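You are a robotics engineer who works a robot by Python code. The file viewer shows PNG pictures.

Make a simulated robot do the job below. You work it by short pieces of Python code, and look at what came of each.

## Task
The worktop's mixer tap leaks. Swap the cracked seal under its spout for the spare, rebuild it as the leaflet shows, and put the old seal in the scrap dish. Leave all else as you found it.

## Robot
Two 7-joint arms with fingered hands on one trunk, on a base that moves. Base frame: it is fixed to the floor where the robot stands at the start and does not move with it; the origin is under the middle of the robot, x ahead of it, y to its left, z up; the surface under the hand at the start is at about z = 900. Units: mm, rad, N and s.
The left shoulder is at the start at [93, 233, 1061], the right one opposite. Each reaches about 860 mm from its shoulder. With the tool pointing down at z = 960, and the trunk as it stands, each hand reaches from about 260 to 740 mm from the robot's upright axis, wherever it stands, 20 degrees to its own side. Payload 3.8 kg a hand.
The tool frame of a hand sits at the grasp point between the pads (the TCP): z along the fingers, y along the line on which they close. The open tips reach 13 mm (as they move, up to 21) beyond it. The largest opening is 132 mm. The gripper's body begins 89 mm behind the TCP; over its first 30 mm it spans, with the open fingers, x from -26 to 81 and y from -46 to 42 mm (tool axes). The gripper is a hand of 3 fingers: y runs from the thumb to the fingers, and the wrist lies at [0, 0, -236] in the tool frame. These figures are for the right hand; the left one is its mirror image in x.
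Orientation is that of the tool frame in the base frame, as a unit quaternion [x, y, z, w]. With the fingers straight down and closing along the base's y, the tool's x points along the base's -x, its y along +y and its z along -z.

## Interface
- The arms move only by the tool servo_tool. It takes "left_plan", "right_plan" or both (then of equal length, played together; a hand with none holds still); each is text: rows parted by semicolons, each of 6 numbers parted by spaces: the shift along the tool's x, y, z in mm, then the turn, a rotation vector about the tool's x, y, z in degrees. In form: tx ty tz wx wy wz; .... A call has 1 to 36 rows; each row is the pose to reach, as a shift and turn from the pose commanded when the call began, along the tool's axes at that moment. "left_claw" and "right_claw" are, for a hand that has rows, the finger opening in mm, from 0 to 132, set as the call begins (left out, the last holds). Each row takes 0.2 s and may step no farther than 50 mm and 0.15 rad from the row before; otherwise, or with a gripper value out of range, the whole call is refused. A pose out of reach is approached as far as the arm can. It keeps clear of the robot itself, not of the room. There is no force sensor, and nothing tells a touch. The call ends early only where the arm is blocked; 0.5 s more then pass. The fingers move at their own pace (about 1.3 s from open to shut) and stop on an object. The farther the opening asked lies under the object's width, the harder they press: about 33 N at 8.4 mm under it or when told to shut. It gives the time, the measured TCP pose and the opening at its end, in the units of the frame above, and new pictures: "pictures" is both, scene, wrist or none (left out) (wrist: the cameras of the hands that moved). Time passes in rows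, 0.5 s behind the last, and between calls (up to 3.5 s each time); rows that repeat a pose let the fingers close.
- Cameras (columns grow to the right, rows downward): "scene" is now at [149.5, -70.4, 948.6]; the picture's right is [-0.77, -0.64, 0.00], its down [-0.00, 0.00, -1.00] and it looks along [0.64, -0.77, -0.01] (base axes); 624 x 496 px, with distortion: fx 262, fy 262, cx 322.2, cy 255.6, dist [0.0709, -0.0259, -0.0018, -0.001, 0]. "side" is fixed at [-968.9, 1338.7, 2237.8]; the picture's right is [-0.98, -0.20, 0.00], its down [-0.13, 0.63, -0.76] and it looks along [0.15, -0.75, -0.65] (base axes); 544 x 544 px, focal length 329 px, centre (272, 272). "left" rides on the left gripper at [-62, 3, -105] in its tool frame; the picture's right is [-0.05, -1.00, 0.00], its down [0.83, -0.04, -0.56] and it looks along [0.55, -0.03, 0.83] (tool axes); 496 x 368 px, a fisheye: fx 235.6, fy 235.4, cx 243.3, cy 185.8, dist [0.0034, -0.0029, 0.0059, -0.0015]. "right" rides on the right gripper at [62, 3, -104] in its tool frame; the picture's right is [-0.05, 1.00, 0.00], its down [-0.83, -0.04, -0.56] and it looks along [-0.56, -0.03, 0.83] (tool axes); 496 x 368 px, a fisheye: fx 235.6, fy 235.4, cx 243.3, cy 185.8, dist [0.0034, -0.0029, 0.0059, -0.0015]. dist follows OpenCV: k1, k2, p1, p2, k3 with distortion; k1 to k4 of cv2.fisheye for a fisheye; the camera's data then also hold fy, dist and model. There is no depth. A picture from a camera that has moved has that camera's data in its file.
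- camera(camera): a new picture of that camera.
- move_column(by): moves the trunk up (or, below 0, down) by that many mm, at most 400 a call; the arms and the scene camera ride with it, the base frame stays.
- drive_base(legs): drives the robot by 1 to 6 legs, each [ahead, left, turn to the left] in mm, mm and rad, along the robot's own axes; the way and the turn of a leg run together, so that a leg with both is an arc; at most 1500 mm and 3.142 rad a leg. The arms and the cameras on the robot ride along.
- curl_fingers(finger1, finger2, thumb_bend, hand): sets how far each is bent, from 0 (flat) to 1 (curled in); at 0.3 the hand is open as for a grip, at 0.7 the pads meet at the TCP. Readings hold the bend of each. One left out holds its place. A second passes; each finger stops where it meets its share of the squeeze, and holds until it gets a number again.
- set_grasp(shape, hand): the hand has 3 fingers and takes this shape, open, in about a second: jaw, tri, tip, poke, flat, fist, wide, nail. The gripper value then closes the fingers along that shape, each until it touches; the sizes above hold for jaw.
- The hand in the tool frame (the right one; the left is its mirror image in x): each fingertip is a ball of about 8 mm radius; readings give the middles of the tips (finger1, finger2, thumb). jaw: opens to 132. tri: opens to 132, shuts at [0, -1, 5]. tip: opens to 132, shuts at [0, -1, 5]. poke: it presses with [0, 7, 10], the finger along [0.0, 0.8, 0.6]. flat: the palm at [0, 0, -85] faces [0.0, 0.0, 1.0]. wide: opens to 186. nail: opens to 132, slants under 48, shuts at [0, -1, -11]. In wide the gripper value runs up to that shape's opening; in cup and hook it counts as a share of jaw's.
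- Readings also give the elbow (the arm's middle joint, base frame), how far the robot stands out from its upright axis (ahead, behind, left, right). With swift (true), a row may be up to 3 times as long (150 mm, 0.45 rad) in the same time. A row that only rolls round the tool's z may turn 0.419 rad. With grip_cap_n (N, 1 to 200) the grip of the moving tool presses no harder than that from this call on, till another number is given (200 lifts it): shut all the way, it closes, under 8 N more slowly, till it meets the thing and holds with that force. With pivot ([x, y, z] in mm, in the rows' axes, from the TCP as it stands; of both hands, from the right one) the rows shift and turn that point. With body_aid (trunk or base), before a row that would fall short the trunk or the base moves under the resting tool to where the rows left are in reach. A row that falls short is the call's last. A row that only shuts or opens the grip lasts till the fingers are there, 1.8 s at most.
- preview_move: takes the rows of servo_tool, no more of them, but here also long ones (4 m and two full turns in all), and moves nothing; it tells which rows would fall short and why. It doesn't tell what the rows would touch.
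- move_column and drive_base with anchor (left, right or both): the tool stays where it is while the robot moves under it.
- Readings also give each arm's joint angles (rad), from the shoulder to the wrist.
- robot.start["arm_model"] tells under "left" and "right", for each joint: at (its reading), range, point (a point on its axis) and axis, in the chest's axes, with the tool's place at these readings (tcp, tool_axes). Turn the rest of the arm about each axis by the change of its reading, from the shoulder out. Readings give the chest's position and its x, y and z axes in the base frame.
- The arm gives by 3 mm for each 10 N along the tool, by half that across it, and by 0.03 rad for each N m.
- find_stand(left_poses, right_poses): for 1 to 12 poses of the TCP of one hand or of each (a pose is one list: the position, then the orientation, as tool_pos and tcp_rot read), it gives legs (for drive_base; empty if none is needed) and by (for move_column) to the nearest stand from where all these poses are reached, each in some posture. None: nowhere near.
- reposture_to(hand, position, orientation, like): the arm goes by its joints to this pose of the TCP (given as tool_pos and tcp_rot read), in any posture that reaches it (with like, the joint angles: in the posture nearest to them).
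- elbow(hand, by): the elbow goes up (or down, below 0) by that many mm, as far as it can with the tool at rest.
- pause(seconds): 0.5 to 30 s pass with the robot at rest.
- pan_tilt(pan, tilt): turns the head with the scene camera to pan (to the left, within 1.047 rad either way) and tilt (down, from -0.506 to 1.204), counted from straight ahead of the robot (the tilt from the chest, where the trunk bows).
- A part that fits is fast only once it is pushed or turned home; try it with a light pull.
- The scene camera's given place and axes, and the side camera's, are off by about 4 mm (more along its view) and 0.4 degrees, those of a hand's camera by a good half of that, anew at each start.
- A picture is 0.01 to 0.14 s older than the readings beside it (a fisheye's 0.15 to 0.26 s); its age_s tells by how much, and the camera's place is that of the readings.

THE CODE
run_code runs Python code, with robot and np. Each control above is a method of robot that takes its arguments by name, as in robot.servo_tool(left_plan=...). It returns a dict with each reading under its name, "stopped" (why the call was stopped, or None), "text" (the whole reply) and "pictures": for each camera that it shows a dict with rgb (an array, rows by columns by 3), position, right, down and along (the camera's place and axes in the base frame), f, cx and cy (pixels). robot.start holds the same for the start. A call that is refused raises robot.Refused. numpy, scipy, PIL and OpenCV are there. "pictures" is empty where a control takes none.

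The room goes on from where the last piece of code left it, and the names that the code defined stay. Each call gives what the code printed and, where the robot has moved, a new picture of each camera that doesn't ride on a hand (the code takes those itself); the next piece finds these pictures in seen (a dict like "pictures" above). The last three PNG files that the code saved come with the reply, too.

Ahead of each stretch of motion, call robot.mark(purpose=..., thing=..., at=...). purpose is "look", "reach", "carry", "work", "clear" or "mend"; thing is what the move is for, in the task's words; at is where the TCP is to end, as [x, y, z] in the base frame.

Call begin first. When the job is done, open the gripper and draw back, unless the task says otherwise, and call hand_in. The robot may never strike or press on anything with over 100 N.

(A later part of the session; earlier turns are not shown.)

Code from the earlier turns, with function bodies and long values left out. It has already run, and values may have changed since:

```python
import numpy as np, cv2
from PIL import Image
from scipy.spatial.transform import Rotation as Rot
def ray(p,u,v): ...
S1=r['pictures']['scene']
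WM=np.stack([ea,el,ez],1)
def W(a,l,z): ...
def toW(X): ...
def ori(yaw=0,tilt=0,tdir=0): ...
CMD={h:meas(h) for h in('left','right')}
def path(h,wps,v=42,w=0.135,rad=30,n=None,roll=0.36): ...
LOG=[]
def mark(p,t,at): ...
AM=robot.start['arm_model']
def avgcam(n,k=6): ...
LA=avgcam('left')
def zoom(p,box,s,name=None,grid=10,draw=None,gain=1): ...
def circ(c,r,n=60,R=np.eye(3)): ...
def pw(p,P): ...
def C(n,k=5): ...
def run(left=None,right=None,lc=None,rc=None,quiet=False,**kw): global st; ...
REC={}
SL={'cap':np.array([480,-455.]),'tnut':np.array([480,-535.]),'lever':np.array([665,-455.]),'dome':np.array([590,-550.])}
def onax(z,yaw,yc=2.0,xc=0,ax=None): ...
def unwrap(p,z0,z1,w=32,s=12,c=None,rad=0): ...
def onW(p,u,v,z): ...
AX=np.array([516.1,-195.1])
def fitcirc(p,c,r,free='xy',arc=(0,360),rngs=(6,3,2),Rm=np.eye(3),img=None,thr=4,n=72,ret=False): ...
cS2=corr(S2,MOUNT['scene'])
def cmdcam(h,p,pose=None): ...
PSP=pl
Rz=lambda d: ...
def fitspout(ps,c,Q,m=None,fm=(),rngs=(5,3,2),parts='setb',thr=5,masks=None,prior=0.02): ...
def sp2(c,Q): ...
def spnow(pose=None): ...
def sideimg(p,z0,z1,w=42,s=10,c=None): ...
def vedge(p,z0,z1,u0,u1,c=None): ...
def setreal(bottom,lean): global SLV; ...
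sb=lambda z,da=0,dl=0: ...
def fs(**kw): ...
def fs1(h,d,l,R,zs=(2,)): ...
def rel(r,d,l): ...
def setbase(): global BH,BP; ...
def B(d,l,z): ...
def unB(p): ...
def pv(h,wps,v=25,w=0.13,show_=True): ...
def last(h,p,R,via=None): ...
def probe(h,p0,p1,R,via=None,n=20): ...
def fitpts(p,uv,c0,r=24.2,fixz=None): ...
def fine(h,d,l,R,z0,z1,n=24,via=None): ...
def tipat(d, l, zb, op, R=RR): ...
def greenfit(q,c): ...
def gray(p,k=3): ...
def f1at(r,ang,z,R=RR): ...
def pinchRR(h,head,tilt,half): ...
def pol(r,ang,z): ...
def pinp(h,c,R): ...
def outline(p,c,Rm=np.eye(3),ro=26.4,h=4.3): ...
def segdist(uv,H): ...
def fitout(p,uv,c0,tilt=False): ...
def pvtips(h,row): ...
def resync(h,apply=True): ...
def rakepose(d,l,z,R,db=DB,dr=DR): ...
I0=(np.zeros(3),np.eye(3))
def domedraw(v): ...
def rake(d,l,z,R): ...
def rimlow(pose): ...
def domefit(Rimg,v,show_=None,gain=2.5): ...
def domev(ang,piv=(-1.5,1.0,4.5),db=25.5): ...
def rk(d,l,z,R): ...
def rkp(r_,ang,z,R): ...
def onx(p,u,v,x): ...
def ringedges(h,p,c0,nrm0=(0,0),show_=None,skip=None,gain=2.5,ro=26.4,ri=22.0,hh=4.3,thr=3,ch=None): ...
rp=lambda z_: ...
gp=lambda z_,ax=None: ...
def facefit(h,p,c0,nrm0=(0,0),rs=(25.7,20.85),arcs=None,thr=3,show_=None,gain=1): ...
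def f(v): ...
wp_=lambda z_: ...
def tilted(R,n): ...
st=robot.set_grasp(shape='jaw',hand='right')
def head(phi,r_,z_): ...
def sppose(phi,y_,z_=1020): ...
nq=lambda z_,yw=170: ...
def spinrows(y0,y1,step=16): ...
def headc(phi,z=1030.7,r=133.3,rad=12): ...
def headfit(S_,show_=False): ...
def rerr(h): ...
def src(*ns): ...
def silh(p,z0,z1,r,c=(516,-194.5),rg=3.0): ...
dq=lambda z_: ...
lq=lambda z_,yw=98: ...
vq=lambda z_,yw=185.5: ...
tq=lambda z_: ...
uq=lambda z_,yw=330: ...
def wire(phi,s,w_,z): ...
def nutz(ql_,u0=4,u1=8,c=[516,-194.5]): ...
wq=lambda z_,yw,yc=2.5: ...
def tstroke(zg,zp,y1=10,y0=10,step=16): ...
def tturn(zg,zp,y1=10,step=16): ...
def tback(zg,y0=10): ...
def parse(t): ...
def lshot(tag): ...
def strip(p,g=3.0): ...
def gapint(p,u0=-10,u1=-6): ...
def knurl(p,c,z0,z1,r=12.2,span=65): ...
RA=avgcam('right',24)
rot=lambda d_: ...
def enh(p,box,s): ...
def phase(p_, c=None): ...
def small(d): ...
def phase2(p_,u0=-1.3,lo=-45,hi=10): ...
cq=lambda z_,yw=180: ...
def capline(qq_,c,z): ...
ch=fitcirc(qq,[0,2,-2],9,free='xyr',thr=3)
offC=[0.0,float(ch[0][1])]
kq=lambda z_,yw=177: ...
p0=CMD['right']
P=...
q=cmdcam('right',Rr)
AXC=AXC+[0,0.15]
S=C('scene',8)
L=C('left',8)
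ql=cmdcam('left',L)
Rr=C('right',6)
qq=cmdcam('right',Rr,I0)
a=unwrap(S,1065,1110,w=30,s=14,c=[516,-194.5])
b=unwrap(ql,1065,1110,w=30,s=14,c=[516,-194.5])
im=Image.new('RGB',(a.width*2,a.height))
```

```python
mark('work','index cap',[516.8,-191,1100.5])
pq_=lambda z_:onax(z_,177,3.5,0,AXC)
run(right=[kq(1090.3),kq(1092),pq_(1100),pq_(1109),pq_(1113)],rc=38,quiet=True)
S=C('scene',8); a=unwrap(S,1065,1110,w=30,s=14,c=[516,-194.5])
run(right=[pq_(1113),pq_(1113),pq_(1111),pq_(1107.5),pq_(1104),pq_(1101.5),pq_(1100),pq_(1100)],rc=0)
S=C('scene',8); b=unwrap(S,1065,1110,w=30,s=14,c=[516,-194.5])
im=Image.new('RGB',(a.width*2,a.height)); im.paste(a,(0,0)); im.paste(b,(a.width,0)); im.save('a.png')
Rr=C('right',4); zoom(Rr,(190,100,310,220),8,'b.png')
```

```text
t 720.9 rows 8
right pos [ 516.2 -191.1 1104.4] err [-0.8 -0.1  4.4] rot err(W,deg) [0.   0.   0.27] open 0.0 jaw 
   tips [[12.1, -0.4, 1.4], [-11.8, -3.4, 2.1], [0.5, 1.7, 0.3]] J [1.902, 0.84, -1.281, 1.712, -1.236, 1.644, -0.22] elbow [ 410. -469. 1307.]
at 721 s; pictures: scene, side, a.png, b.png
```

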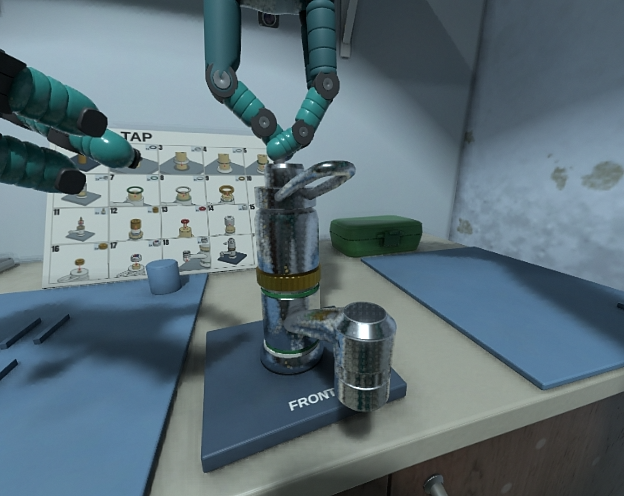

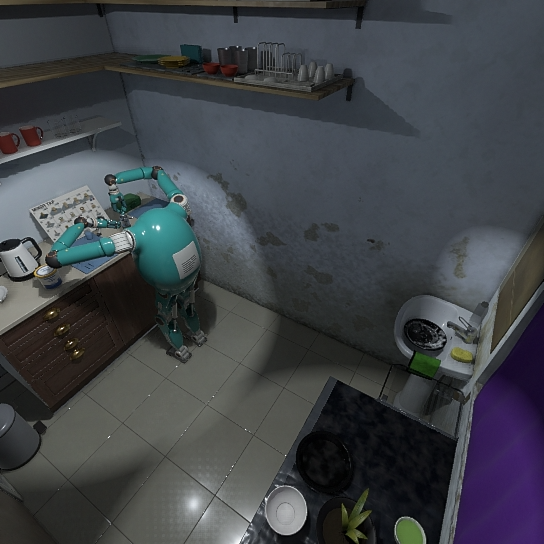

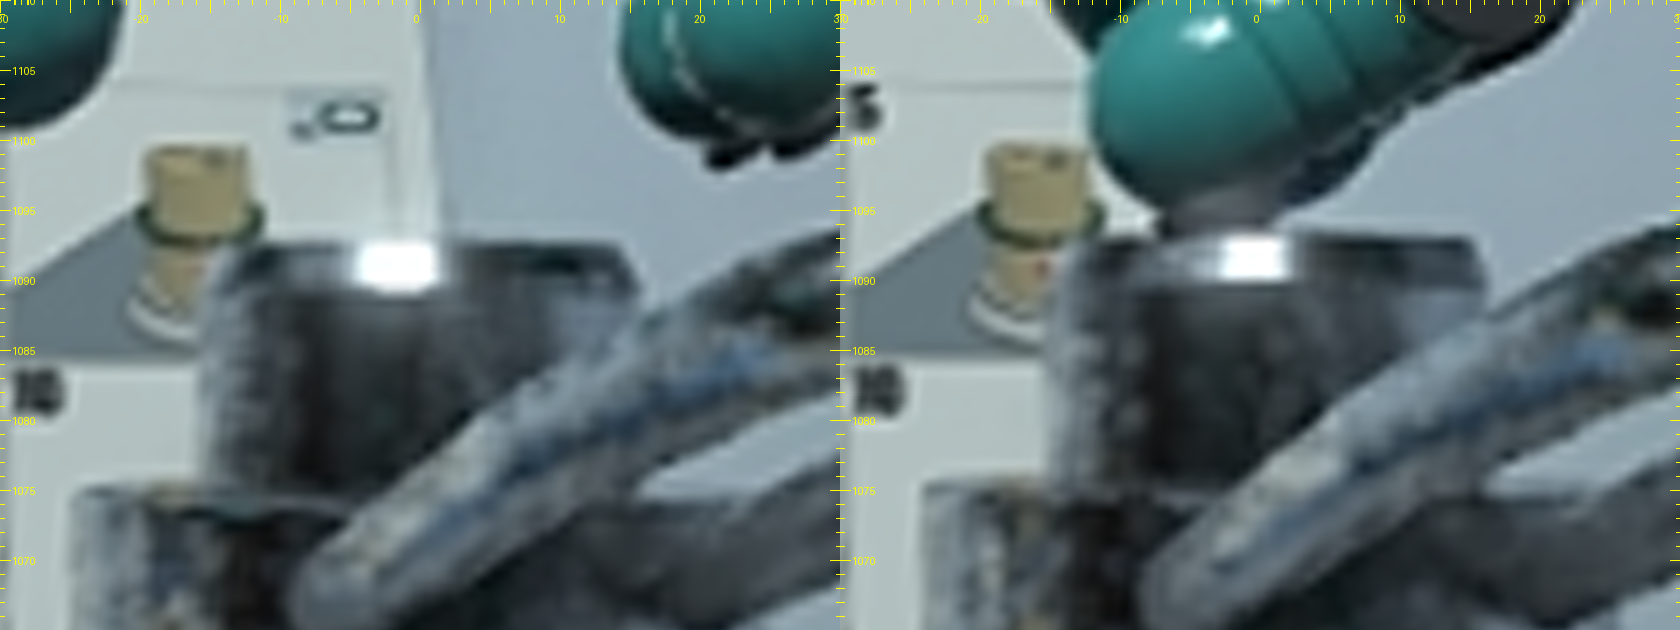

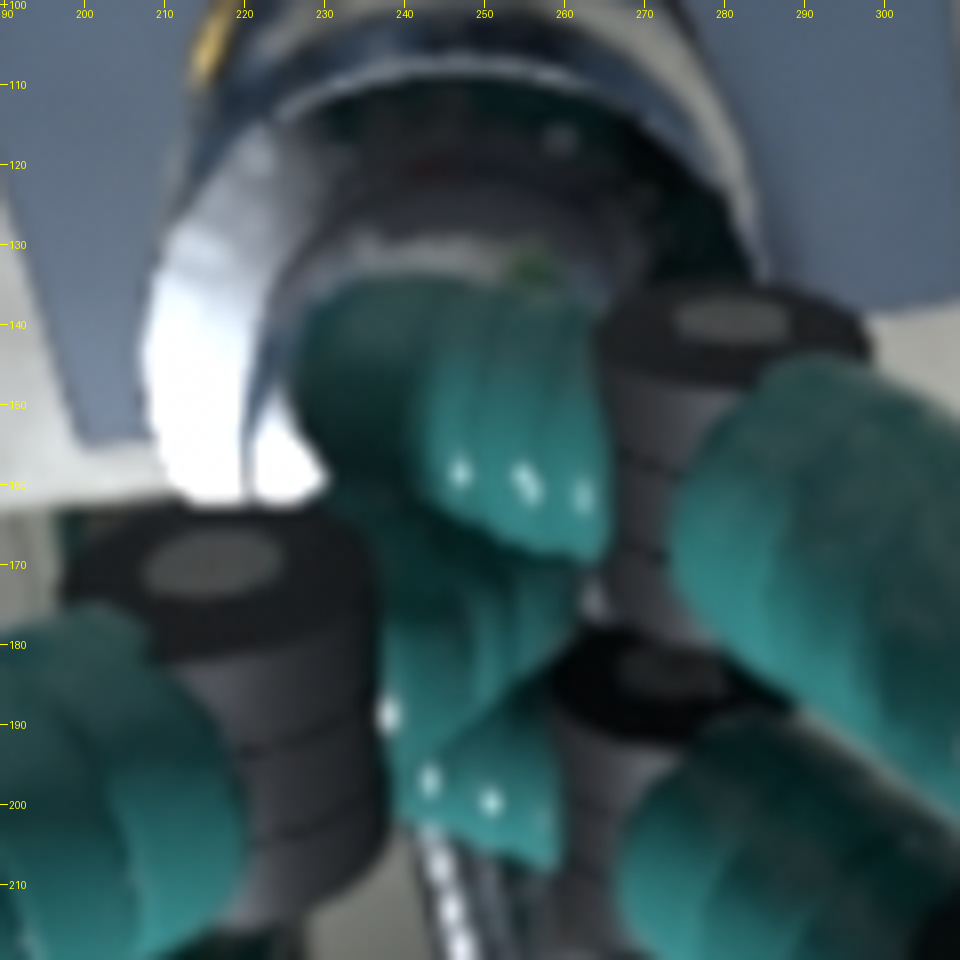

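```python
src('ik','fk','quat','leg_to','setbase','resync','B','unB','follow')
print(st['text'][-700:])
print(SL['old'])
for yw,tl,hd in [(0,0,0),(30,0,0),(30,15,30),(30,30,30),(30,45,30)]:
    R_=ori(yw,tl,hd); pose=[*map(float,W(935,330,930)),*map(float,Rot.from_matrix(WM@R_).as_quat())]
    r=robot.find_stand(left_poses=[pose]); print(yw,tl,r['text'][:300])
```

```text
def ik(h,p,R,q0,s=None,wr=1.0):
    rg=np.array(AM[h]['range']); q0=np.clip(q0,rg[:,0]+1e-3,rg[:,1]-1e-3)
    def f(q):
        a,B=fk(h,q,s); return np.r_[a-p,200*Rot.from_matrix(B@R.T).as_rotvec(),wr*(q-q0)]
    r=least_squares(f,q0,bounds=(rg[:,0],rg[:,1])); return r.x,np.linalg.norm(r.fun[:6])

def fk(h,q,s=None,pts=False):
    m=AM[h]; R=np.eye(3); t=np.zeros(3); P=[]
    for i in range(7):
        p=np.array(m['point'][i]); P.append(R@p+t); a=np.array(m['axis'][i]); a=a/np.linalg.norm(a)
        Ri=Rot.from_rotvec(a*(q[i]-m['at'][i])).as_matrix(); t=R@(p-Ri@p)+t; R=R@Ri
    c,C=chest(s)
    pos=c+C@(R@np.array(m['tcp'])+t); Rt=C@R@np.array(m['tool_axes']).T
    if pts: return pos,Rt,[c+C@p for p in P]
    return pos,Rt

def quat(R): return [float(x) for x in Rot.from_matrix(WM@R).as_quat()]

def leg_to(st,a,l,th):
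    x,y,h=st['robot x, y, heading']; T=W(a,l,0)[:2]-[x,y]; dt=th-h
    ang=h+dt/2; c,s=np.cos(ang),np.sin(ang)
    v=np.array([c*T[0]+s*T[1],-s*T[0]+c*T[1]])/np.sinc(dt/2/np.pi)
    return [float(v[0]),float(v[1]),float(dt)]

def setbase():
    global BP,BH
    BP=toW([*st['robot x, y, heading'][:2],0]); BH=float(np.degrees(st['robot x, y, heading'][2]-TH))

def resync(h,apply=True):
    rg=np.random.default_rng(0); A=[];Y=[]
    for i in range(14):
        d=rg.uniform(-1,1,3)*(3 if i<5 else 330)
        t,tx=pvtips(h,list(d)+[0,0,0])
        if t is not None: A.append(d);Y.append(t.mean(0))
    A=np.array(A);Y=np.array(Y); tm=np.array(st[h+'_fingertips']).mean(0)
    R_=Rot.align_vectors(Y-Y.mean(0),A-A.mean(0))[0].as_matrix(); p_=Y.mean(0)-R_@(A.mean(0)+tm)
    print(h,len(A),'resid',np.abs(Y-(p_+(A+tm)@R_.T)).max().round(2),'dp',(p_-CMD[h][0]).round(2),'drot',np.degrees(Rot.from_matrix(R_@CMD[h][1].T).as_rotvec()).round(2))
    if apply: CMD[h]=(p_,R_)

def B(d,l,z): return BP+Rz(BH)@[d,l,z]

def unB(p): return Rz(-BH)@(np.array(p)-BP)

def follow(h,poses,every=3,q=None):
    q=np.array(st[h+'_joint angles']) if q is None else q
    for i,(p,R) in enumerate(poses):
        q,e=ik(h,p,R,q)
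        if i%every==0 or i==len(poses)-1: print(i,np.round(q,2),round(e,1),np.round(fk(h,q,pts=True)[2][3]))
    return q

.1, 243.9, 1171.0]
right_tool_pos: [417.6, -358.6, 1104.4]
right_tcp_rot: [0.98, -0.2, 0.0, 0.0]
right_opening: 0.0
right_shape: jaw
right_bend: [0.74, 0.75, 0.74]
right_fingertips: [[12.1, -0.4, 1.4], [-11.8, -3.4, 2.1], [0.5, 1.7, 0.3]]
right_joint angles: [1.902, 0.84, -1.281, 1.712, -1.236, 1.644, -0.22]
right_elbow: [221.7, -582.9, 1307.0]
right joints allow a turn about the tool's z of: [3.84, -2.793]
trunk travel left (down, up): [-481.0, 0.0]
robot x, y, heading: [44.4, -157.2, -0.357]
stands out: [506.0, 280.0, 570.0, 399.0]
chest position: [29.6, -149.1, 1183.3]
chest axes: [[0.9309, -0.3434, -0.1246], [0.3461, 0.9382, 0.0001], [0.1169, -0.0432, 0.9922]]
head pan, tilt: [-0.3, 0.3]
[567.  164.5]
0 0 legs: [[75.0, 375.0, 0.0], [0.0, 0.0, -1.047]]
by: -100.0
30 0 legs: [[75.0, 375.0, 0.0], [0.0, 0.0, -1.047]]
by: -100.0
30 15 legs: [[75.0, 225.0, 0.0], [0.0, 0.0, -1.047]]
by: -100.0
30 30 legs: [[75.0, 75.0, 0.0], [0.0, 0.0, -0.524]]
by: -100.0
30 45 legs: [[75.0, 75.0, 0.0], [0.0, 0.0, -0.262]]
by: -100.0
at 721 s; pictures: scene, side
```

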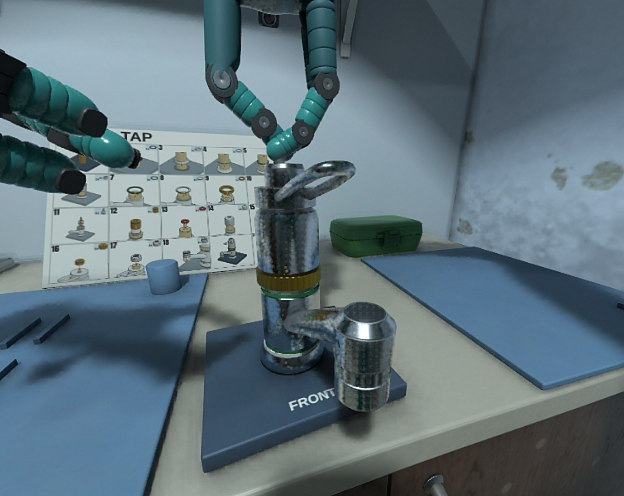

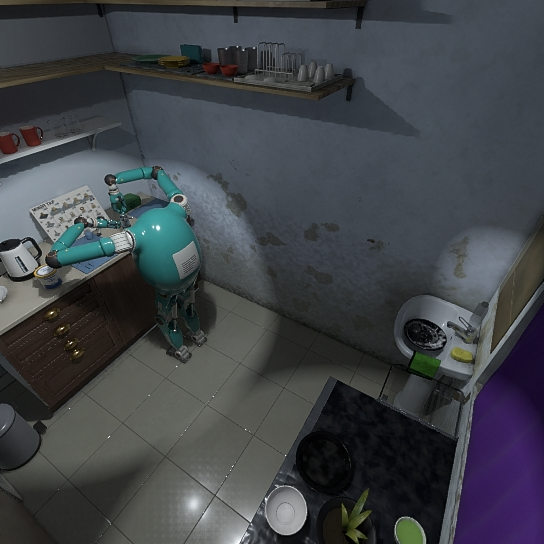

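```python
cands=[]
pool={k:v for k,v in globals().items() if isinstance(v,dict) and 'rgb' in v}
for k,v in REC.items():
    if isinstance(v,dict):
        for a_,b_ in v.items():
            if isinstance(b_,dict) and 'rgb' in b_: pool[k+'.'+a_]=b_
for k,p_ in pool.items():
    try:
        P=np.array([935,330,915.]); o=toW(p_['position']); d=P-o
        if toW(p_['along'])@d<0.3*np.linalg.norm(d): continue
        u,v=pw(p_,P); H_,W_=p_['rgb'].shape[:2]
        if 10<u<W_-10 and 10<v<H_-10: cands.append((round(np.linalg.norm(d)),k,np.round(o),round(u),round(v),W_))
    except Exception as e: pass
for c in sorted(cands,key=lambda x:x[0])[:30]: print(c)
```

```text
(404, 'pp', array([ 593.,  167., 1055.]), 335, 320, 496)
(406, 'PSP', array([ 591.,  166., 1055.]), 336, 321, 496)
(516, 'rnut_down.L', array([ 502.,   74., 1028.]), 364, 343, 496)
(534, 'LA', array([ 724., -105., 1140.]), 473, 119, 496)
(735, 'rnut_free.L', array([ 451., -183., 1121.]), 459, 274, 496)
(740, 'PL1', array([ 452., -194., 1115.]), 427, 300, 496)
(746, 'Lx', array([ 454., -182., 1168.]), 452, 260, 496)
(756, 'pl2', array([ 452., -193., 1170.]), 420, 284, 496)
(762, 'RA', array([ 534., -255., 1195.]), 54, 267, 496)
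(767, 'RB_', array([ 526., -255., 1196.]), 78, 284, 496)
(767, 'rnut_up.L', array([ 454., -183., 1221.]), 443, 247, 496)
(812, 'S1', array([176.,  41., 949.]), 253, 267, 624)
(817, 'S2', array([ 194.,   48., 1111.]), 253, 323, 624)
(817, 'cS2', array([ 194.,   46., 1109.]), 254, 321, 624)
(884, 'rnut_free.R', array([ 557., -460., 1039.]), 104, 178, 496)
(884, 'rnut_up.R', array([ 557., -460., 1039.]), 104, 178, 496)
(915, 'cR0', array([ 366., -304., 1250.]), 366, 304, 496)
(1080, 'PS4', array([  63., -180.,  532.]), 366, 416, 624)
(1159, 'cR1', array([ 329., -543., 1378.]), 458, 233, 496)
(1162, 'R1', array([ 326., -545., 1376.]), 458, 235, 496)
(1465, 'qt', array([ -64.,    1., -105.]), 180, 226, 496)
(2725, 'SD', array([-1374.,   918.,  2238.]), 23, 256, 544)
(2725, 'sd', array([-1374.,   918.,  2238.]), 23, 256, 544)
at 721 s; pictures: none, as the robot has not moved
```

```python
Image.fromarray(cS2['rgb']).resize((1248,992),Image.BICUBIC).save('a.png')
zoom(PSP,(250,230,460,368),7,'b.png',gain=1.4)
zoom(cS2,(130,220,340,380),7,'c.png',gain=1.3)
```

```text
at 721 s; pictures: a.png, b.png, c.png
```

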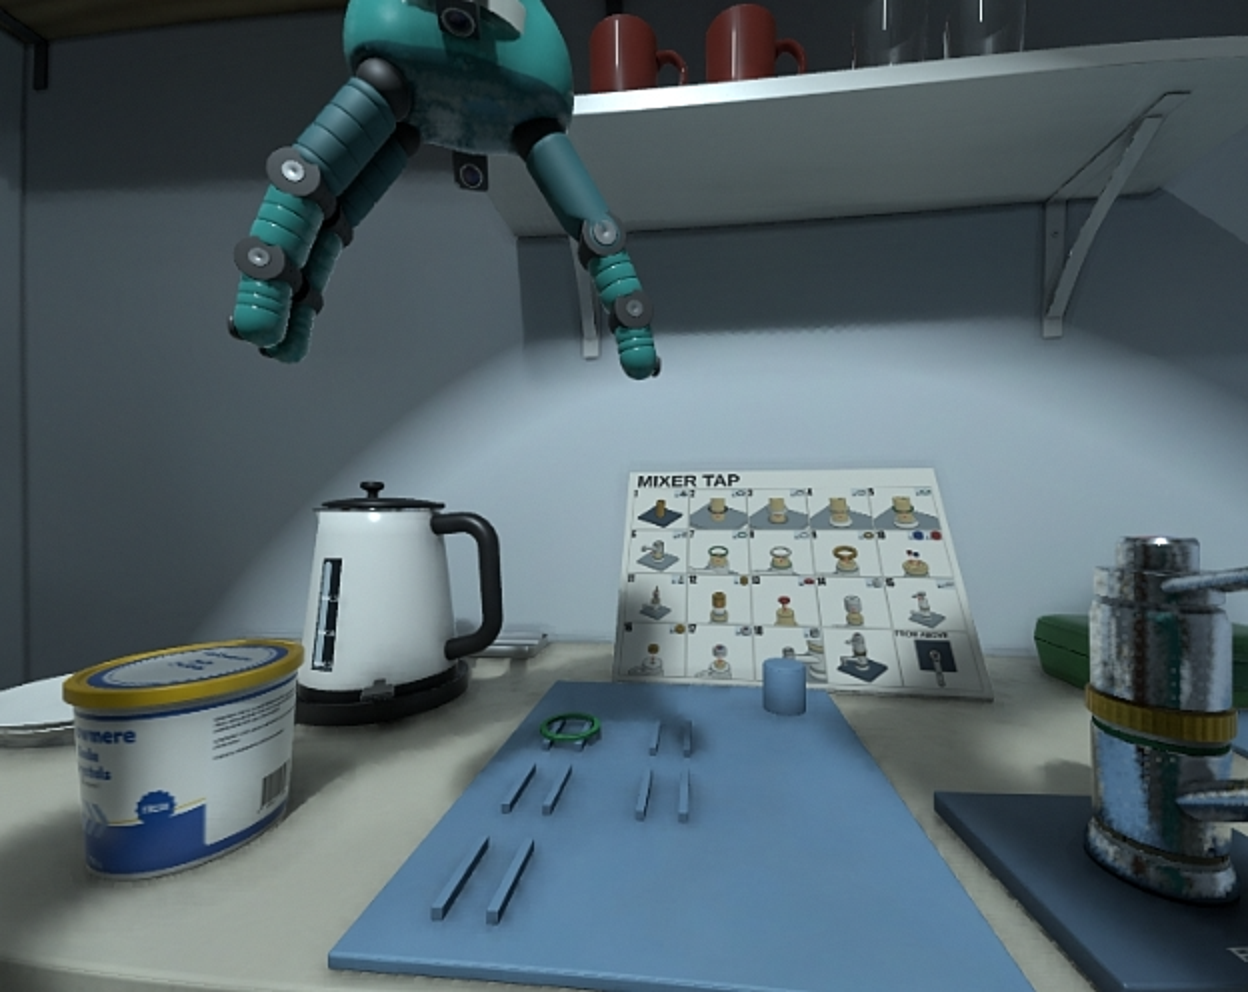

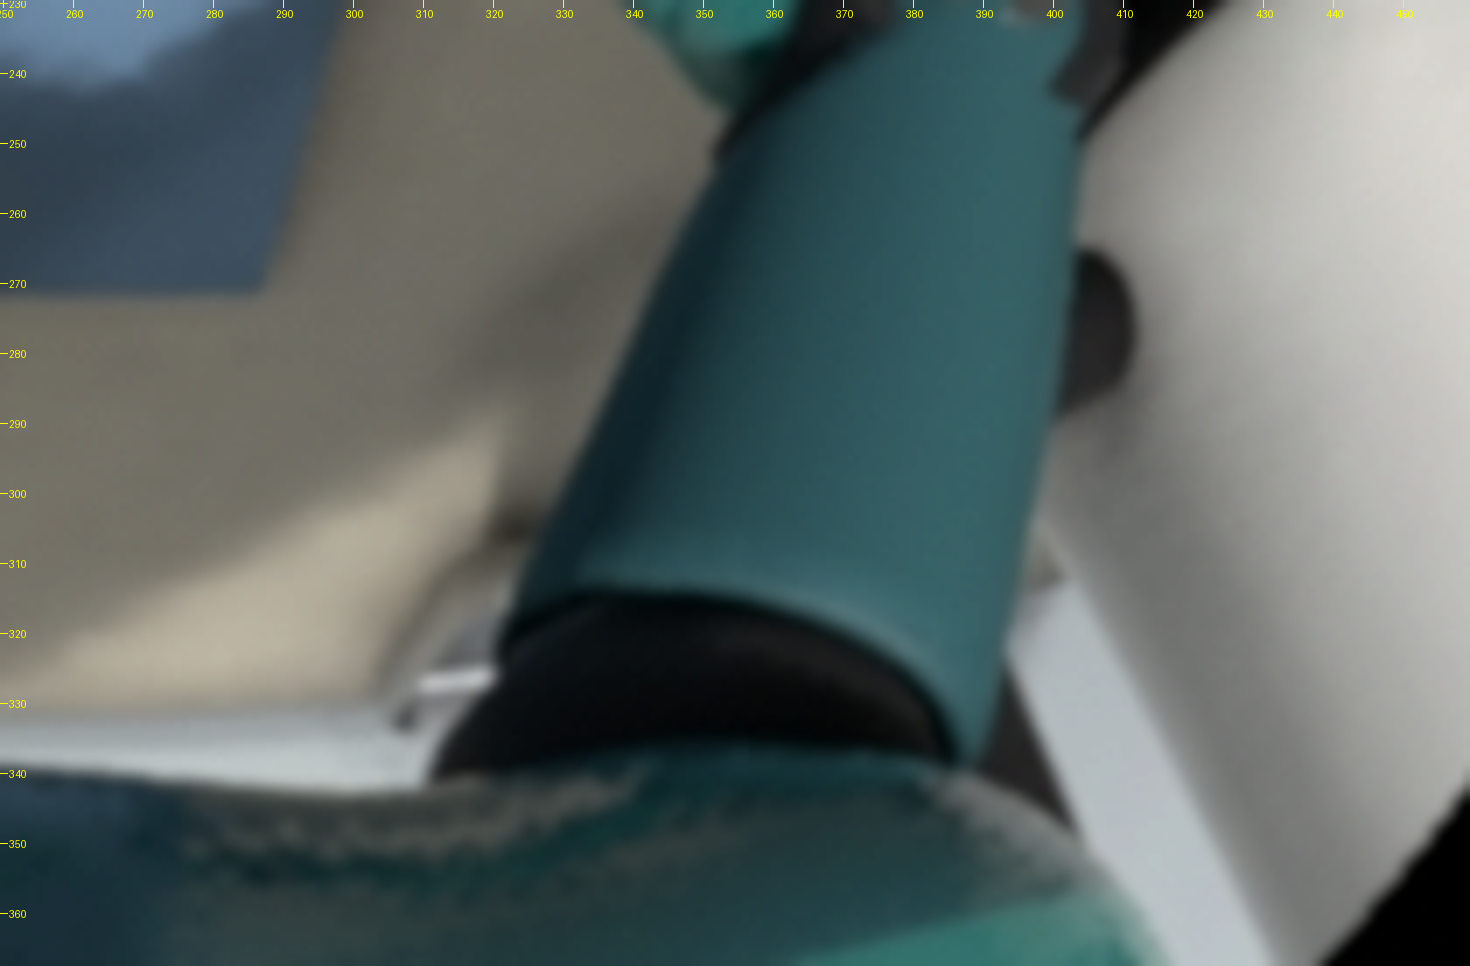

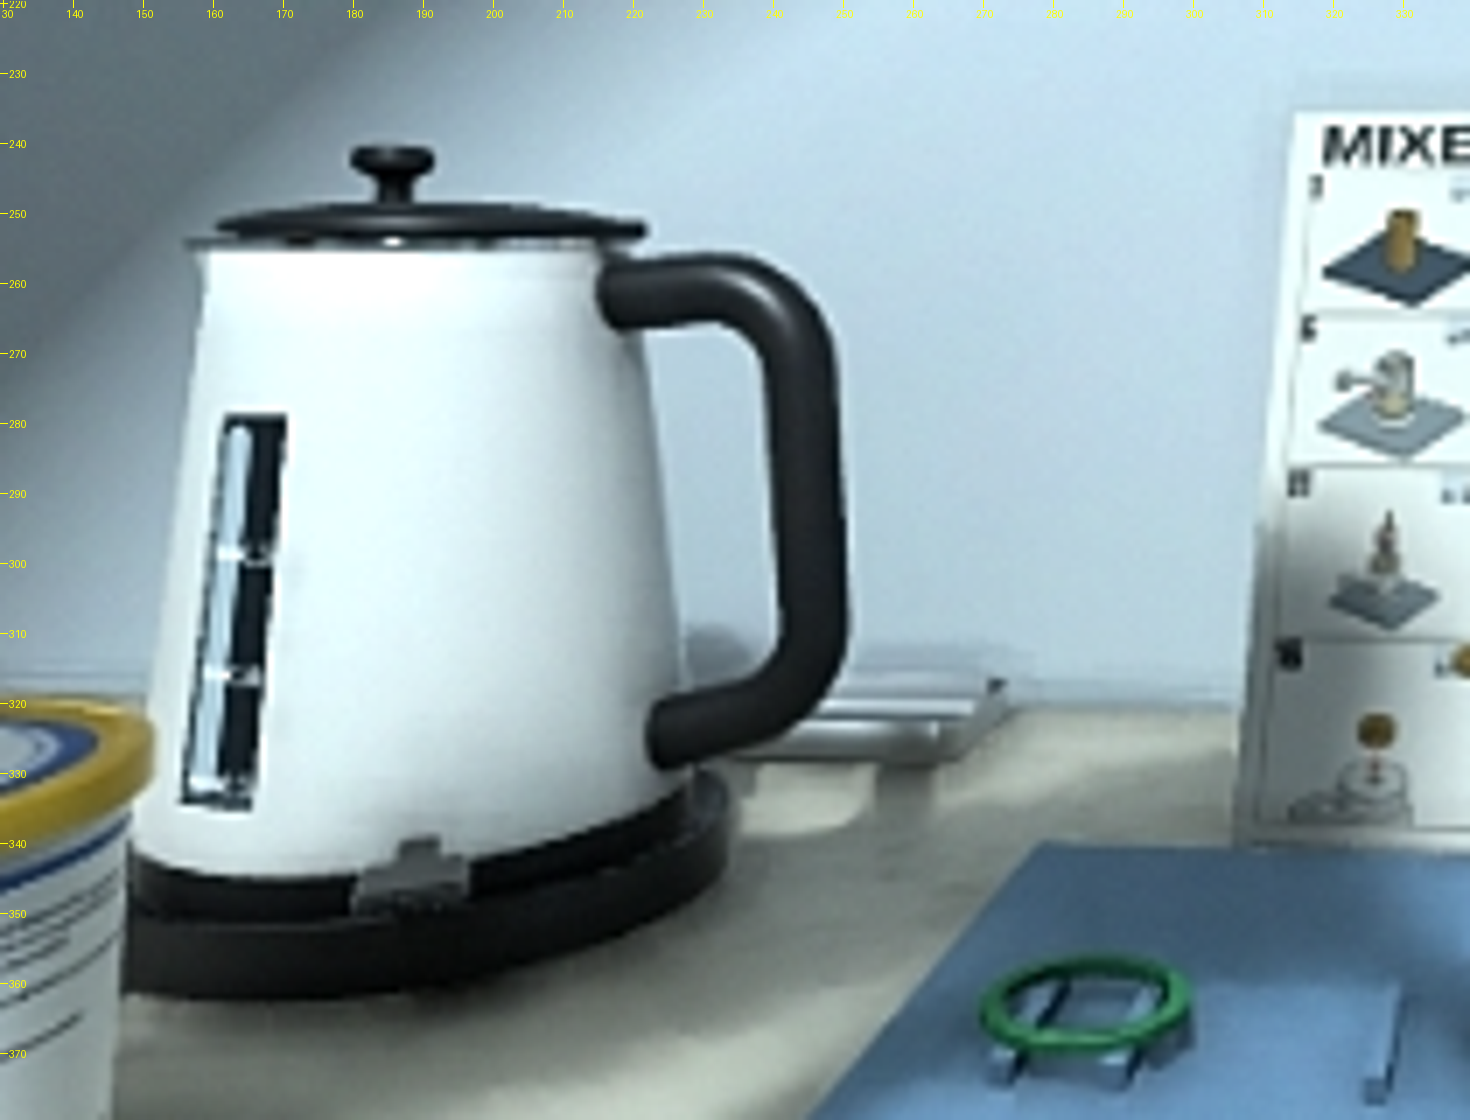

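```python
Image.fromarray(LA['rgb']).resize((1240,920),Image.BICUBIC).save('a.png')
zoom(REC['rnut_down']['L'],(290,270,440,368),8,'b.png',gain=1.5)
zoom(REC['rnut_up']['L'],(380,160,496,300),8,'c.png',gain=1.6)
```

```text
at 721 s; pictures: a.png, b.png, c.png
```

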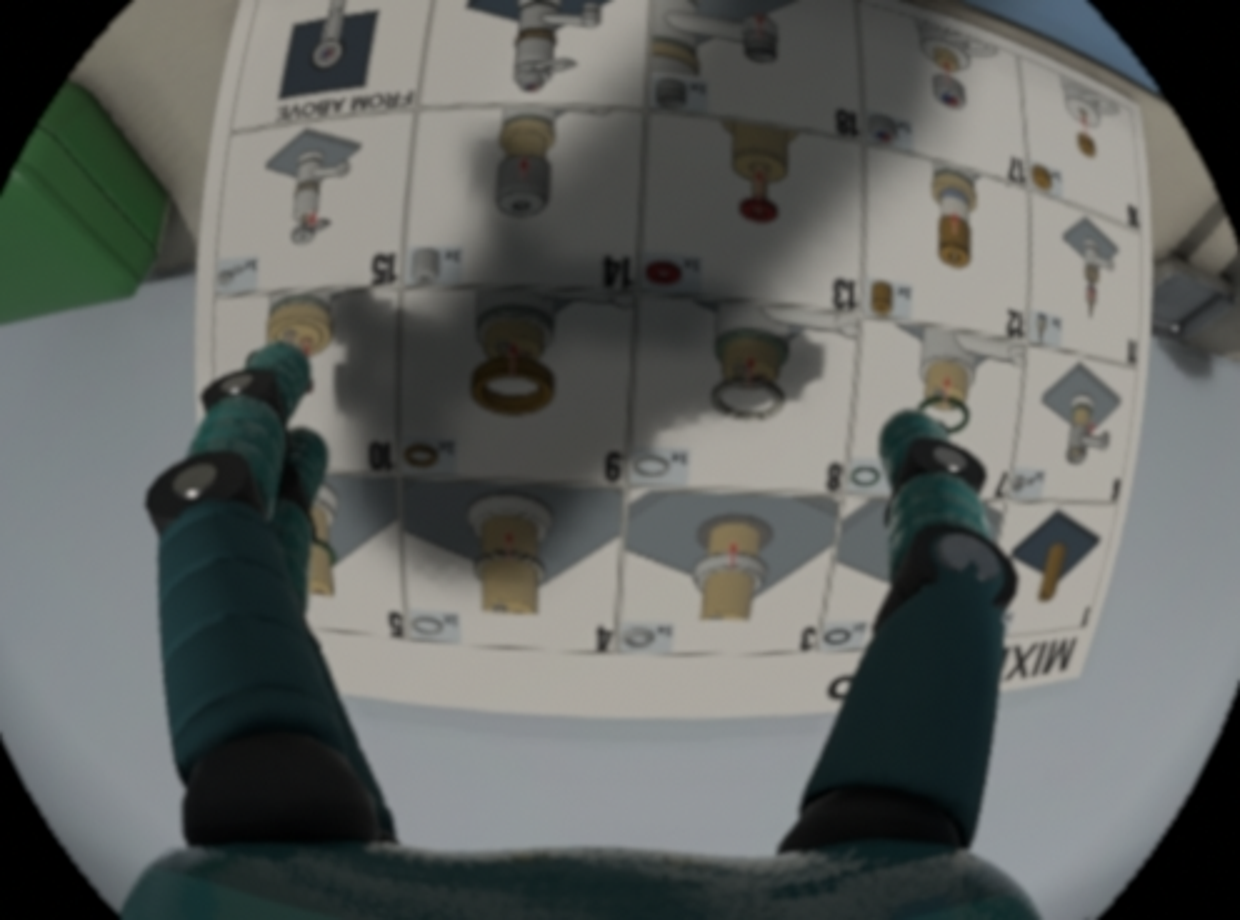

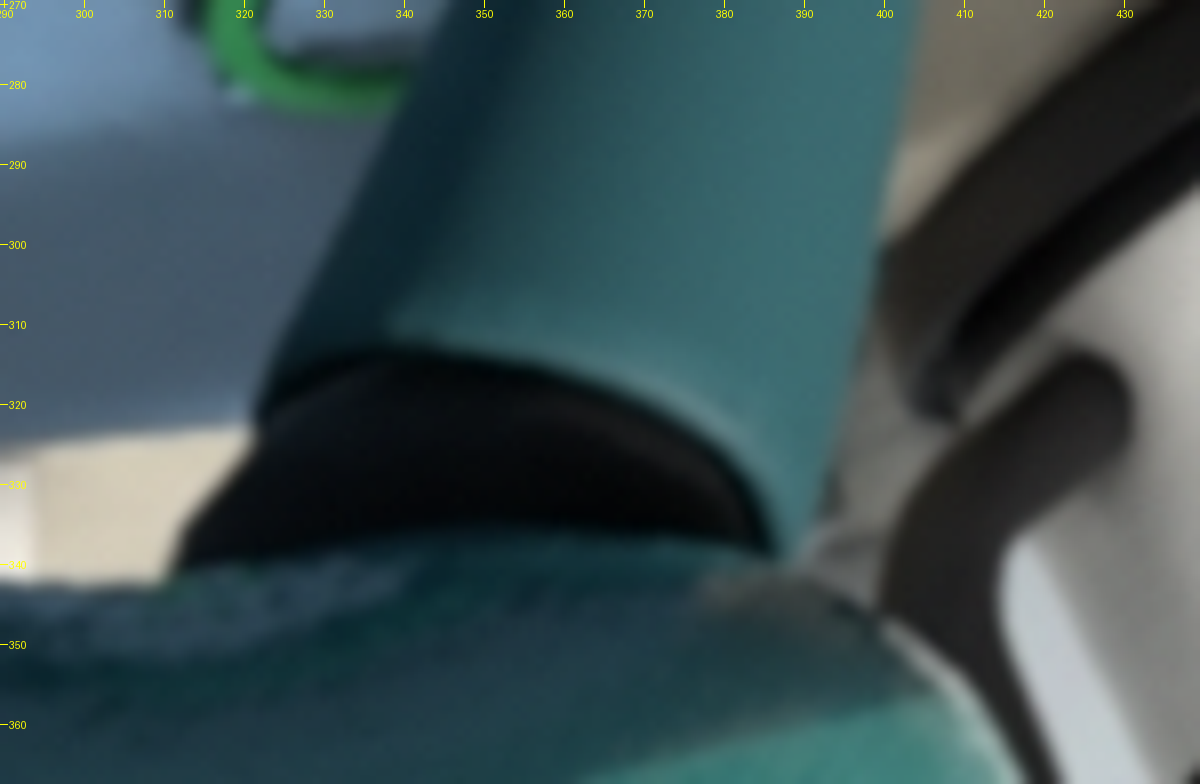

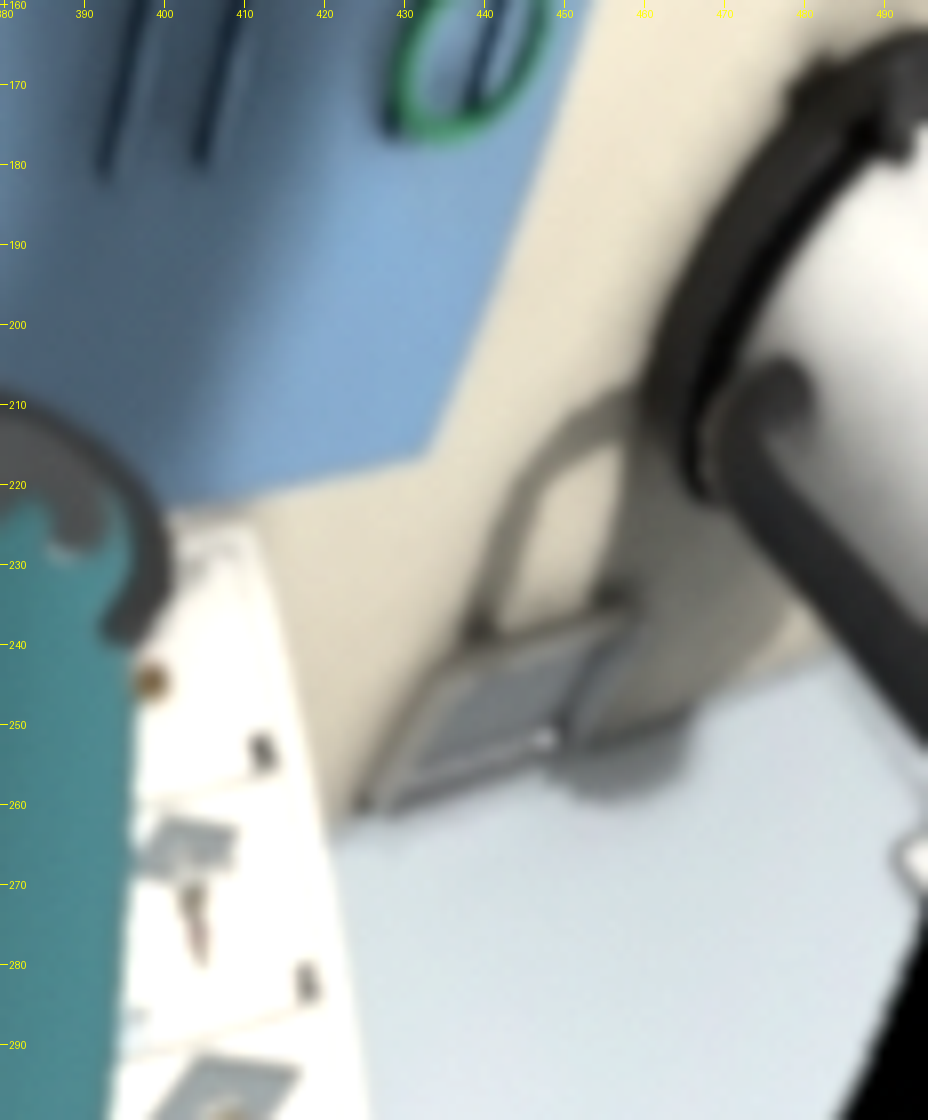

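```python
seen_=set(); TB=[]
sh=np.array(AM['left']['point'][1]); print('joint points',np.round(AM['left']['point'],0),'tcp',AM['left']['tcp'],'range',AM['left']['range'])
for t in LOG:
    d=parse(t)
    try:
        x,y,hh=eval(d['robot x, y, heading']); c=np.array(eval(d['chest position'])); A=np.array(eval(d['chest axes']))
        R_=Rot.from_euler('z',-hh).as_matrix(); cl_=R_@(c-[x,y,0]); Al=R_@A.T
        key=round(c[2]/25)
        if key in seen_: continue
        seen_.add(key); TB.append((round(c[2]),np.round(cl_),round(np.degrees(np.arcsin(-Al[2,0])),1),np.round(cl_+Al@sh),d['stands out']))
    except Exception as e: pass
for r in sorted(TB,key=lambda x:-x[0]): print(r)
# tray corners
for nm,p_,px in (('rnut_up',REC['rnut_up']['L'],[(425,261),(434.5,241.5),(457.5,235),(449,254.5)]),('cS2',cS2,[(273,316.5),(264.5,322),(240,323),(250,316)])):
    print(nm,[np.round(onW(p_,u,v,920)) for u,v in px])
print([np.round(onW(cS2,u,v,900.3)) for u,v in [(266,328.5),(240,328.5)]])
```

```text
joint points [[ 20. 174.   0.]
 [ 35. 233.  33.]
 [ 99. 250. 103.]
 [245. 264. 277.]
 [252. 182. 333.]
 [224.  -5. 405.]
 [251.  -5. 357.]] tcp [338.9, -5.2, 198.8] range [[-1.15192, 2.96706], [-0.40143, 2.56563], [-2.56563, 2.56563], [0.03491, 2.51327], [-2.86234, 2.86234], [-2.00713, 2.00713], [-3.00197, 3.00197]]
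(1182, array([ -17.,    0., 1182.]), np.float64(8.1), array([  23.,  233., 1210.]), '[770.0, 280.0, 307.0, 503.0]')
(1102, array([  31.,    1., 1102.]), np.float64(23.7), array([  75.,  234., 1118.]), '[649.0, 280.0, 588.0, 586.0]')
(713, array([127.,   1., 713.]), np.float64(47.6), array([175., 234., 709.]), '[536.0, 294.0, 605.0, 334.0]')
(712, array([128.,   1., 712.]), np.float64(47.6), array([175., 234., 709.]), '[404.0, 294.0, 605.0, 398.0]')
rnut_up [array([971., 270., 920.]), array([888., 263., 920.]), array([891., 361., 920.]), array([980., 379., 920.])]
cS2 [array([972., 283., 920.]), array([907., 288., 920.]), array([892., 352., 920.]), array([973., 356., 920.])]
[array([913., 286., 900.]), array([908., 359., 900.])]
at 721 s; pictures: none, as the robot has not moved
```

```python
def tri(obs):
    A=np.zeros((3,3)); b=np.zeros(3); R_=[]
    for p_,u,v in obs:
        o,d=ray(p_,u,v); o=toW(o); d=toW(d); d/=np.linalg.norm(d); M=np.eye(3)-np.outer(d,d); A+=M; b+=M@o; R_.append((M,o))
    x=np.linalg.solve(A,b); return np.round(x), np.round([np.linalg.norm(M@(x-o)) for M,o in R_],1)
RU=REC['rnut_up']['L']; RD_=REC['rnut_down']['L']
print('handle foot',tri([(cS2,225,324.5),(RU,477.5,208),(RD_,425,319)]))
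print('handle low bend',tri([(cS2,242,317),(RU,470.5,217),(RD_,407,340)]))
print('base front',[np.round(onW(cS2,u,v,900.3)) for u,v in [(150,361),(180,362),(210,358),(230,348),(234,340)]])
print('leaflet',np.round(onW(cS2,306,341,900.3)),np.round(onW(RU,410,224,900.3)))
for nm,(u,v) in dict(bar_mid=(244,290),bar_top=(240,262),knob=(185.5,240.5),lid=(222,252)).items():
    o,d=ray(cS2,u,v); o=toW(o); d=toW(d)
    print(nm,[np.round(o+d*(a_-o[0])/d[0]) for a_ in (680,720,760)])
zoom(S1,(130,150,340,330),6,'a.png',gain=1.2)
```

```text
handle foot (array([761., 331., 952.]), array([1.7, 1.8, 2.3]))
handle low bend (array([769., 294., 968.]), array([1.1, 1.8, 2.8]))
base front [array([681., 440., 900.]), array([680., 378., 900.]), array([702., 330., 900.]), array([759., 316., 900.]), array([812., 331., 900.])]
leaflet [819. 155. 900.] [820. 160. 900.]
bar_mid [array([ 680.,  251., 1041.]), array([ 720.,  268., 1035.]), array([ 760.,  285., 1029.])]
bar_top [array([ 680.,  259., 1094.]), array([ 720.,  276., 1093.]), array([ 760.,  294., 1092.])]
knob [array([ 680.,  367., 1136.]), array([ 720.,  394., 1138.]), array([ 760.,  420., 1141.])]
lid [array([ 680.,  294., 1114.]), array([ 720.,  315., 1114.]), array([ 760.,  335., 1115.])]
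at 721 s; pictures: a.png
```

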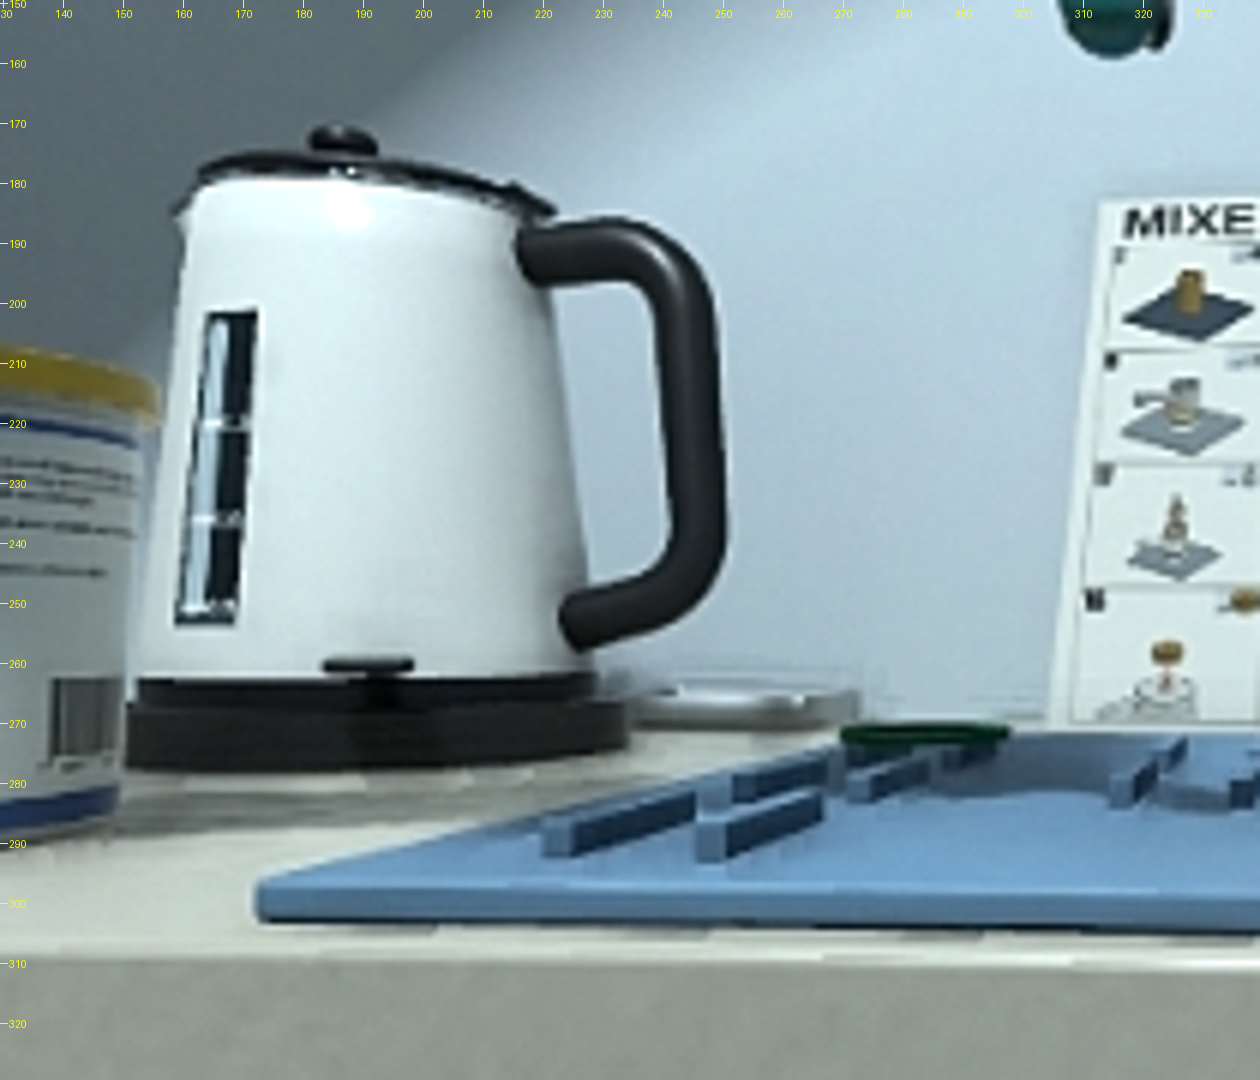

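```python
sd=avgcam('side',8); setbase(); print(BP,BH)
g=[]
for a_ in (420,450,480):
    g.append((np.array([[a_,l_,0] for l_ in range(-500,700,25)]),{420:'red',450:'yellow',480:'lime'}[a_]))
g.append((circ([*BP[:2],0],280,60),'cyan')); g.append((np.array([[BP[0],BP[1],0]]),'magenta'))
zoom(sd,(110,270,240,390),9,'a.png',gain=2.0,draw=g)
Rw=REC['lever_on']['R']; qw=cmdcam('right',Rw,REC['lever_on']['cmd'])
zoom(cmdcam('right',RA),(300,0,496,368),4,'b.png',gain=2.0)
```

```text
[  96.273 -131.965    0.   ] -0.11459155902616475
at 721 s; pictures: a.png, b.png
```

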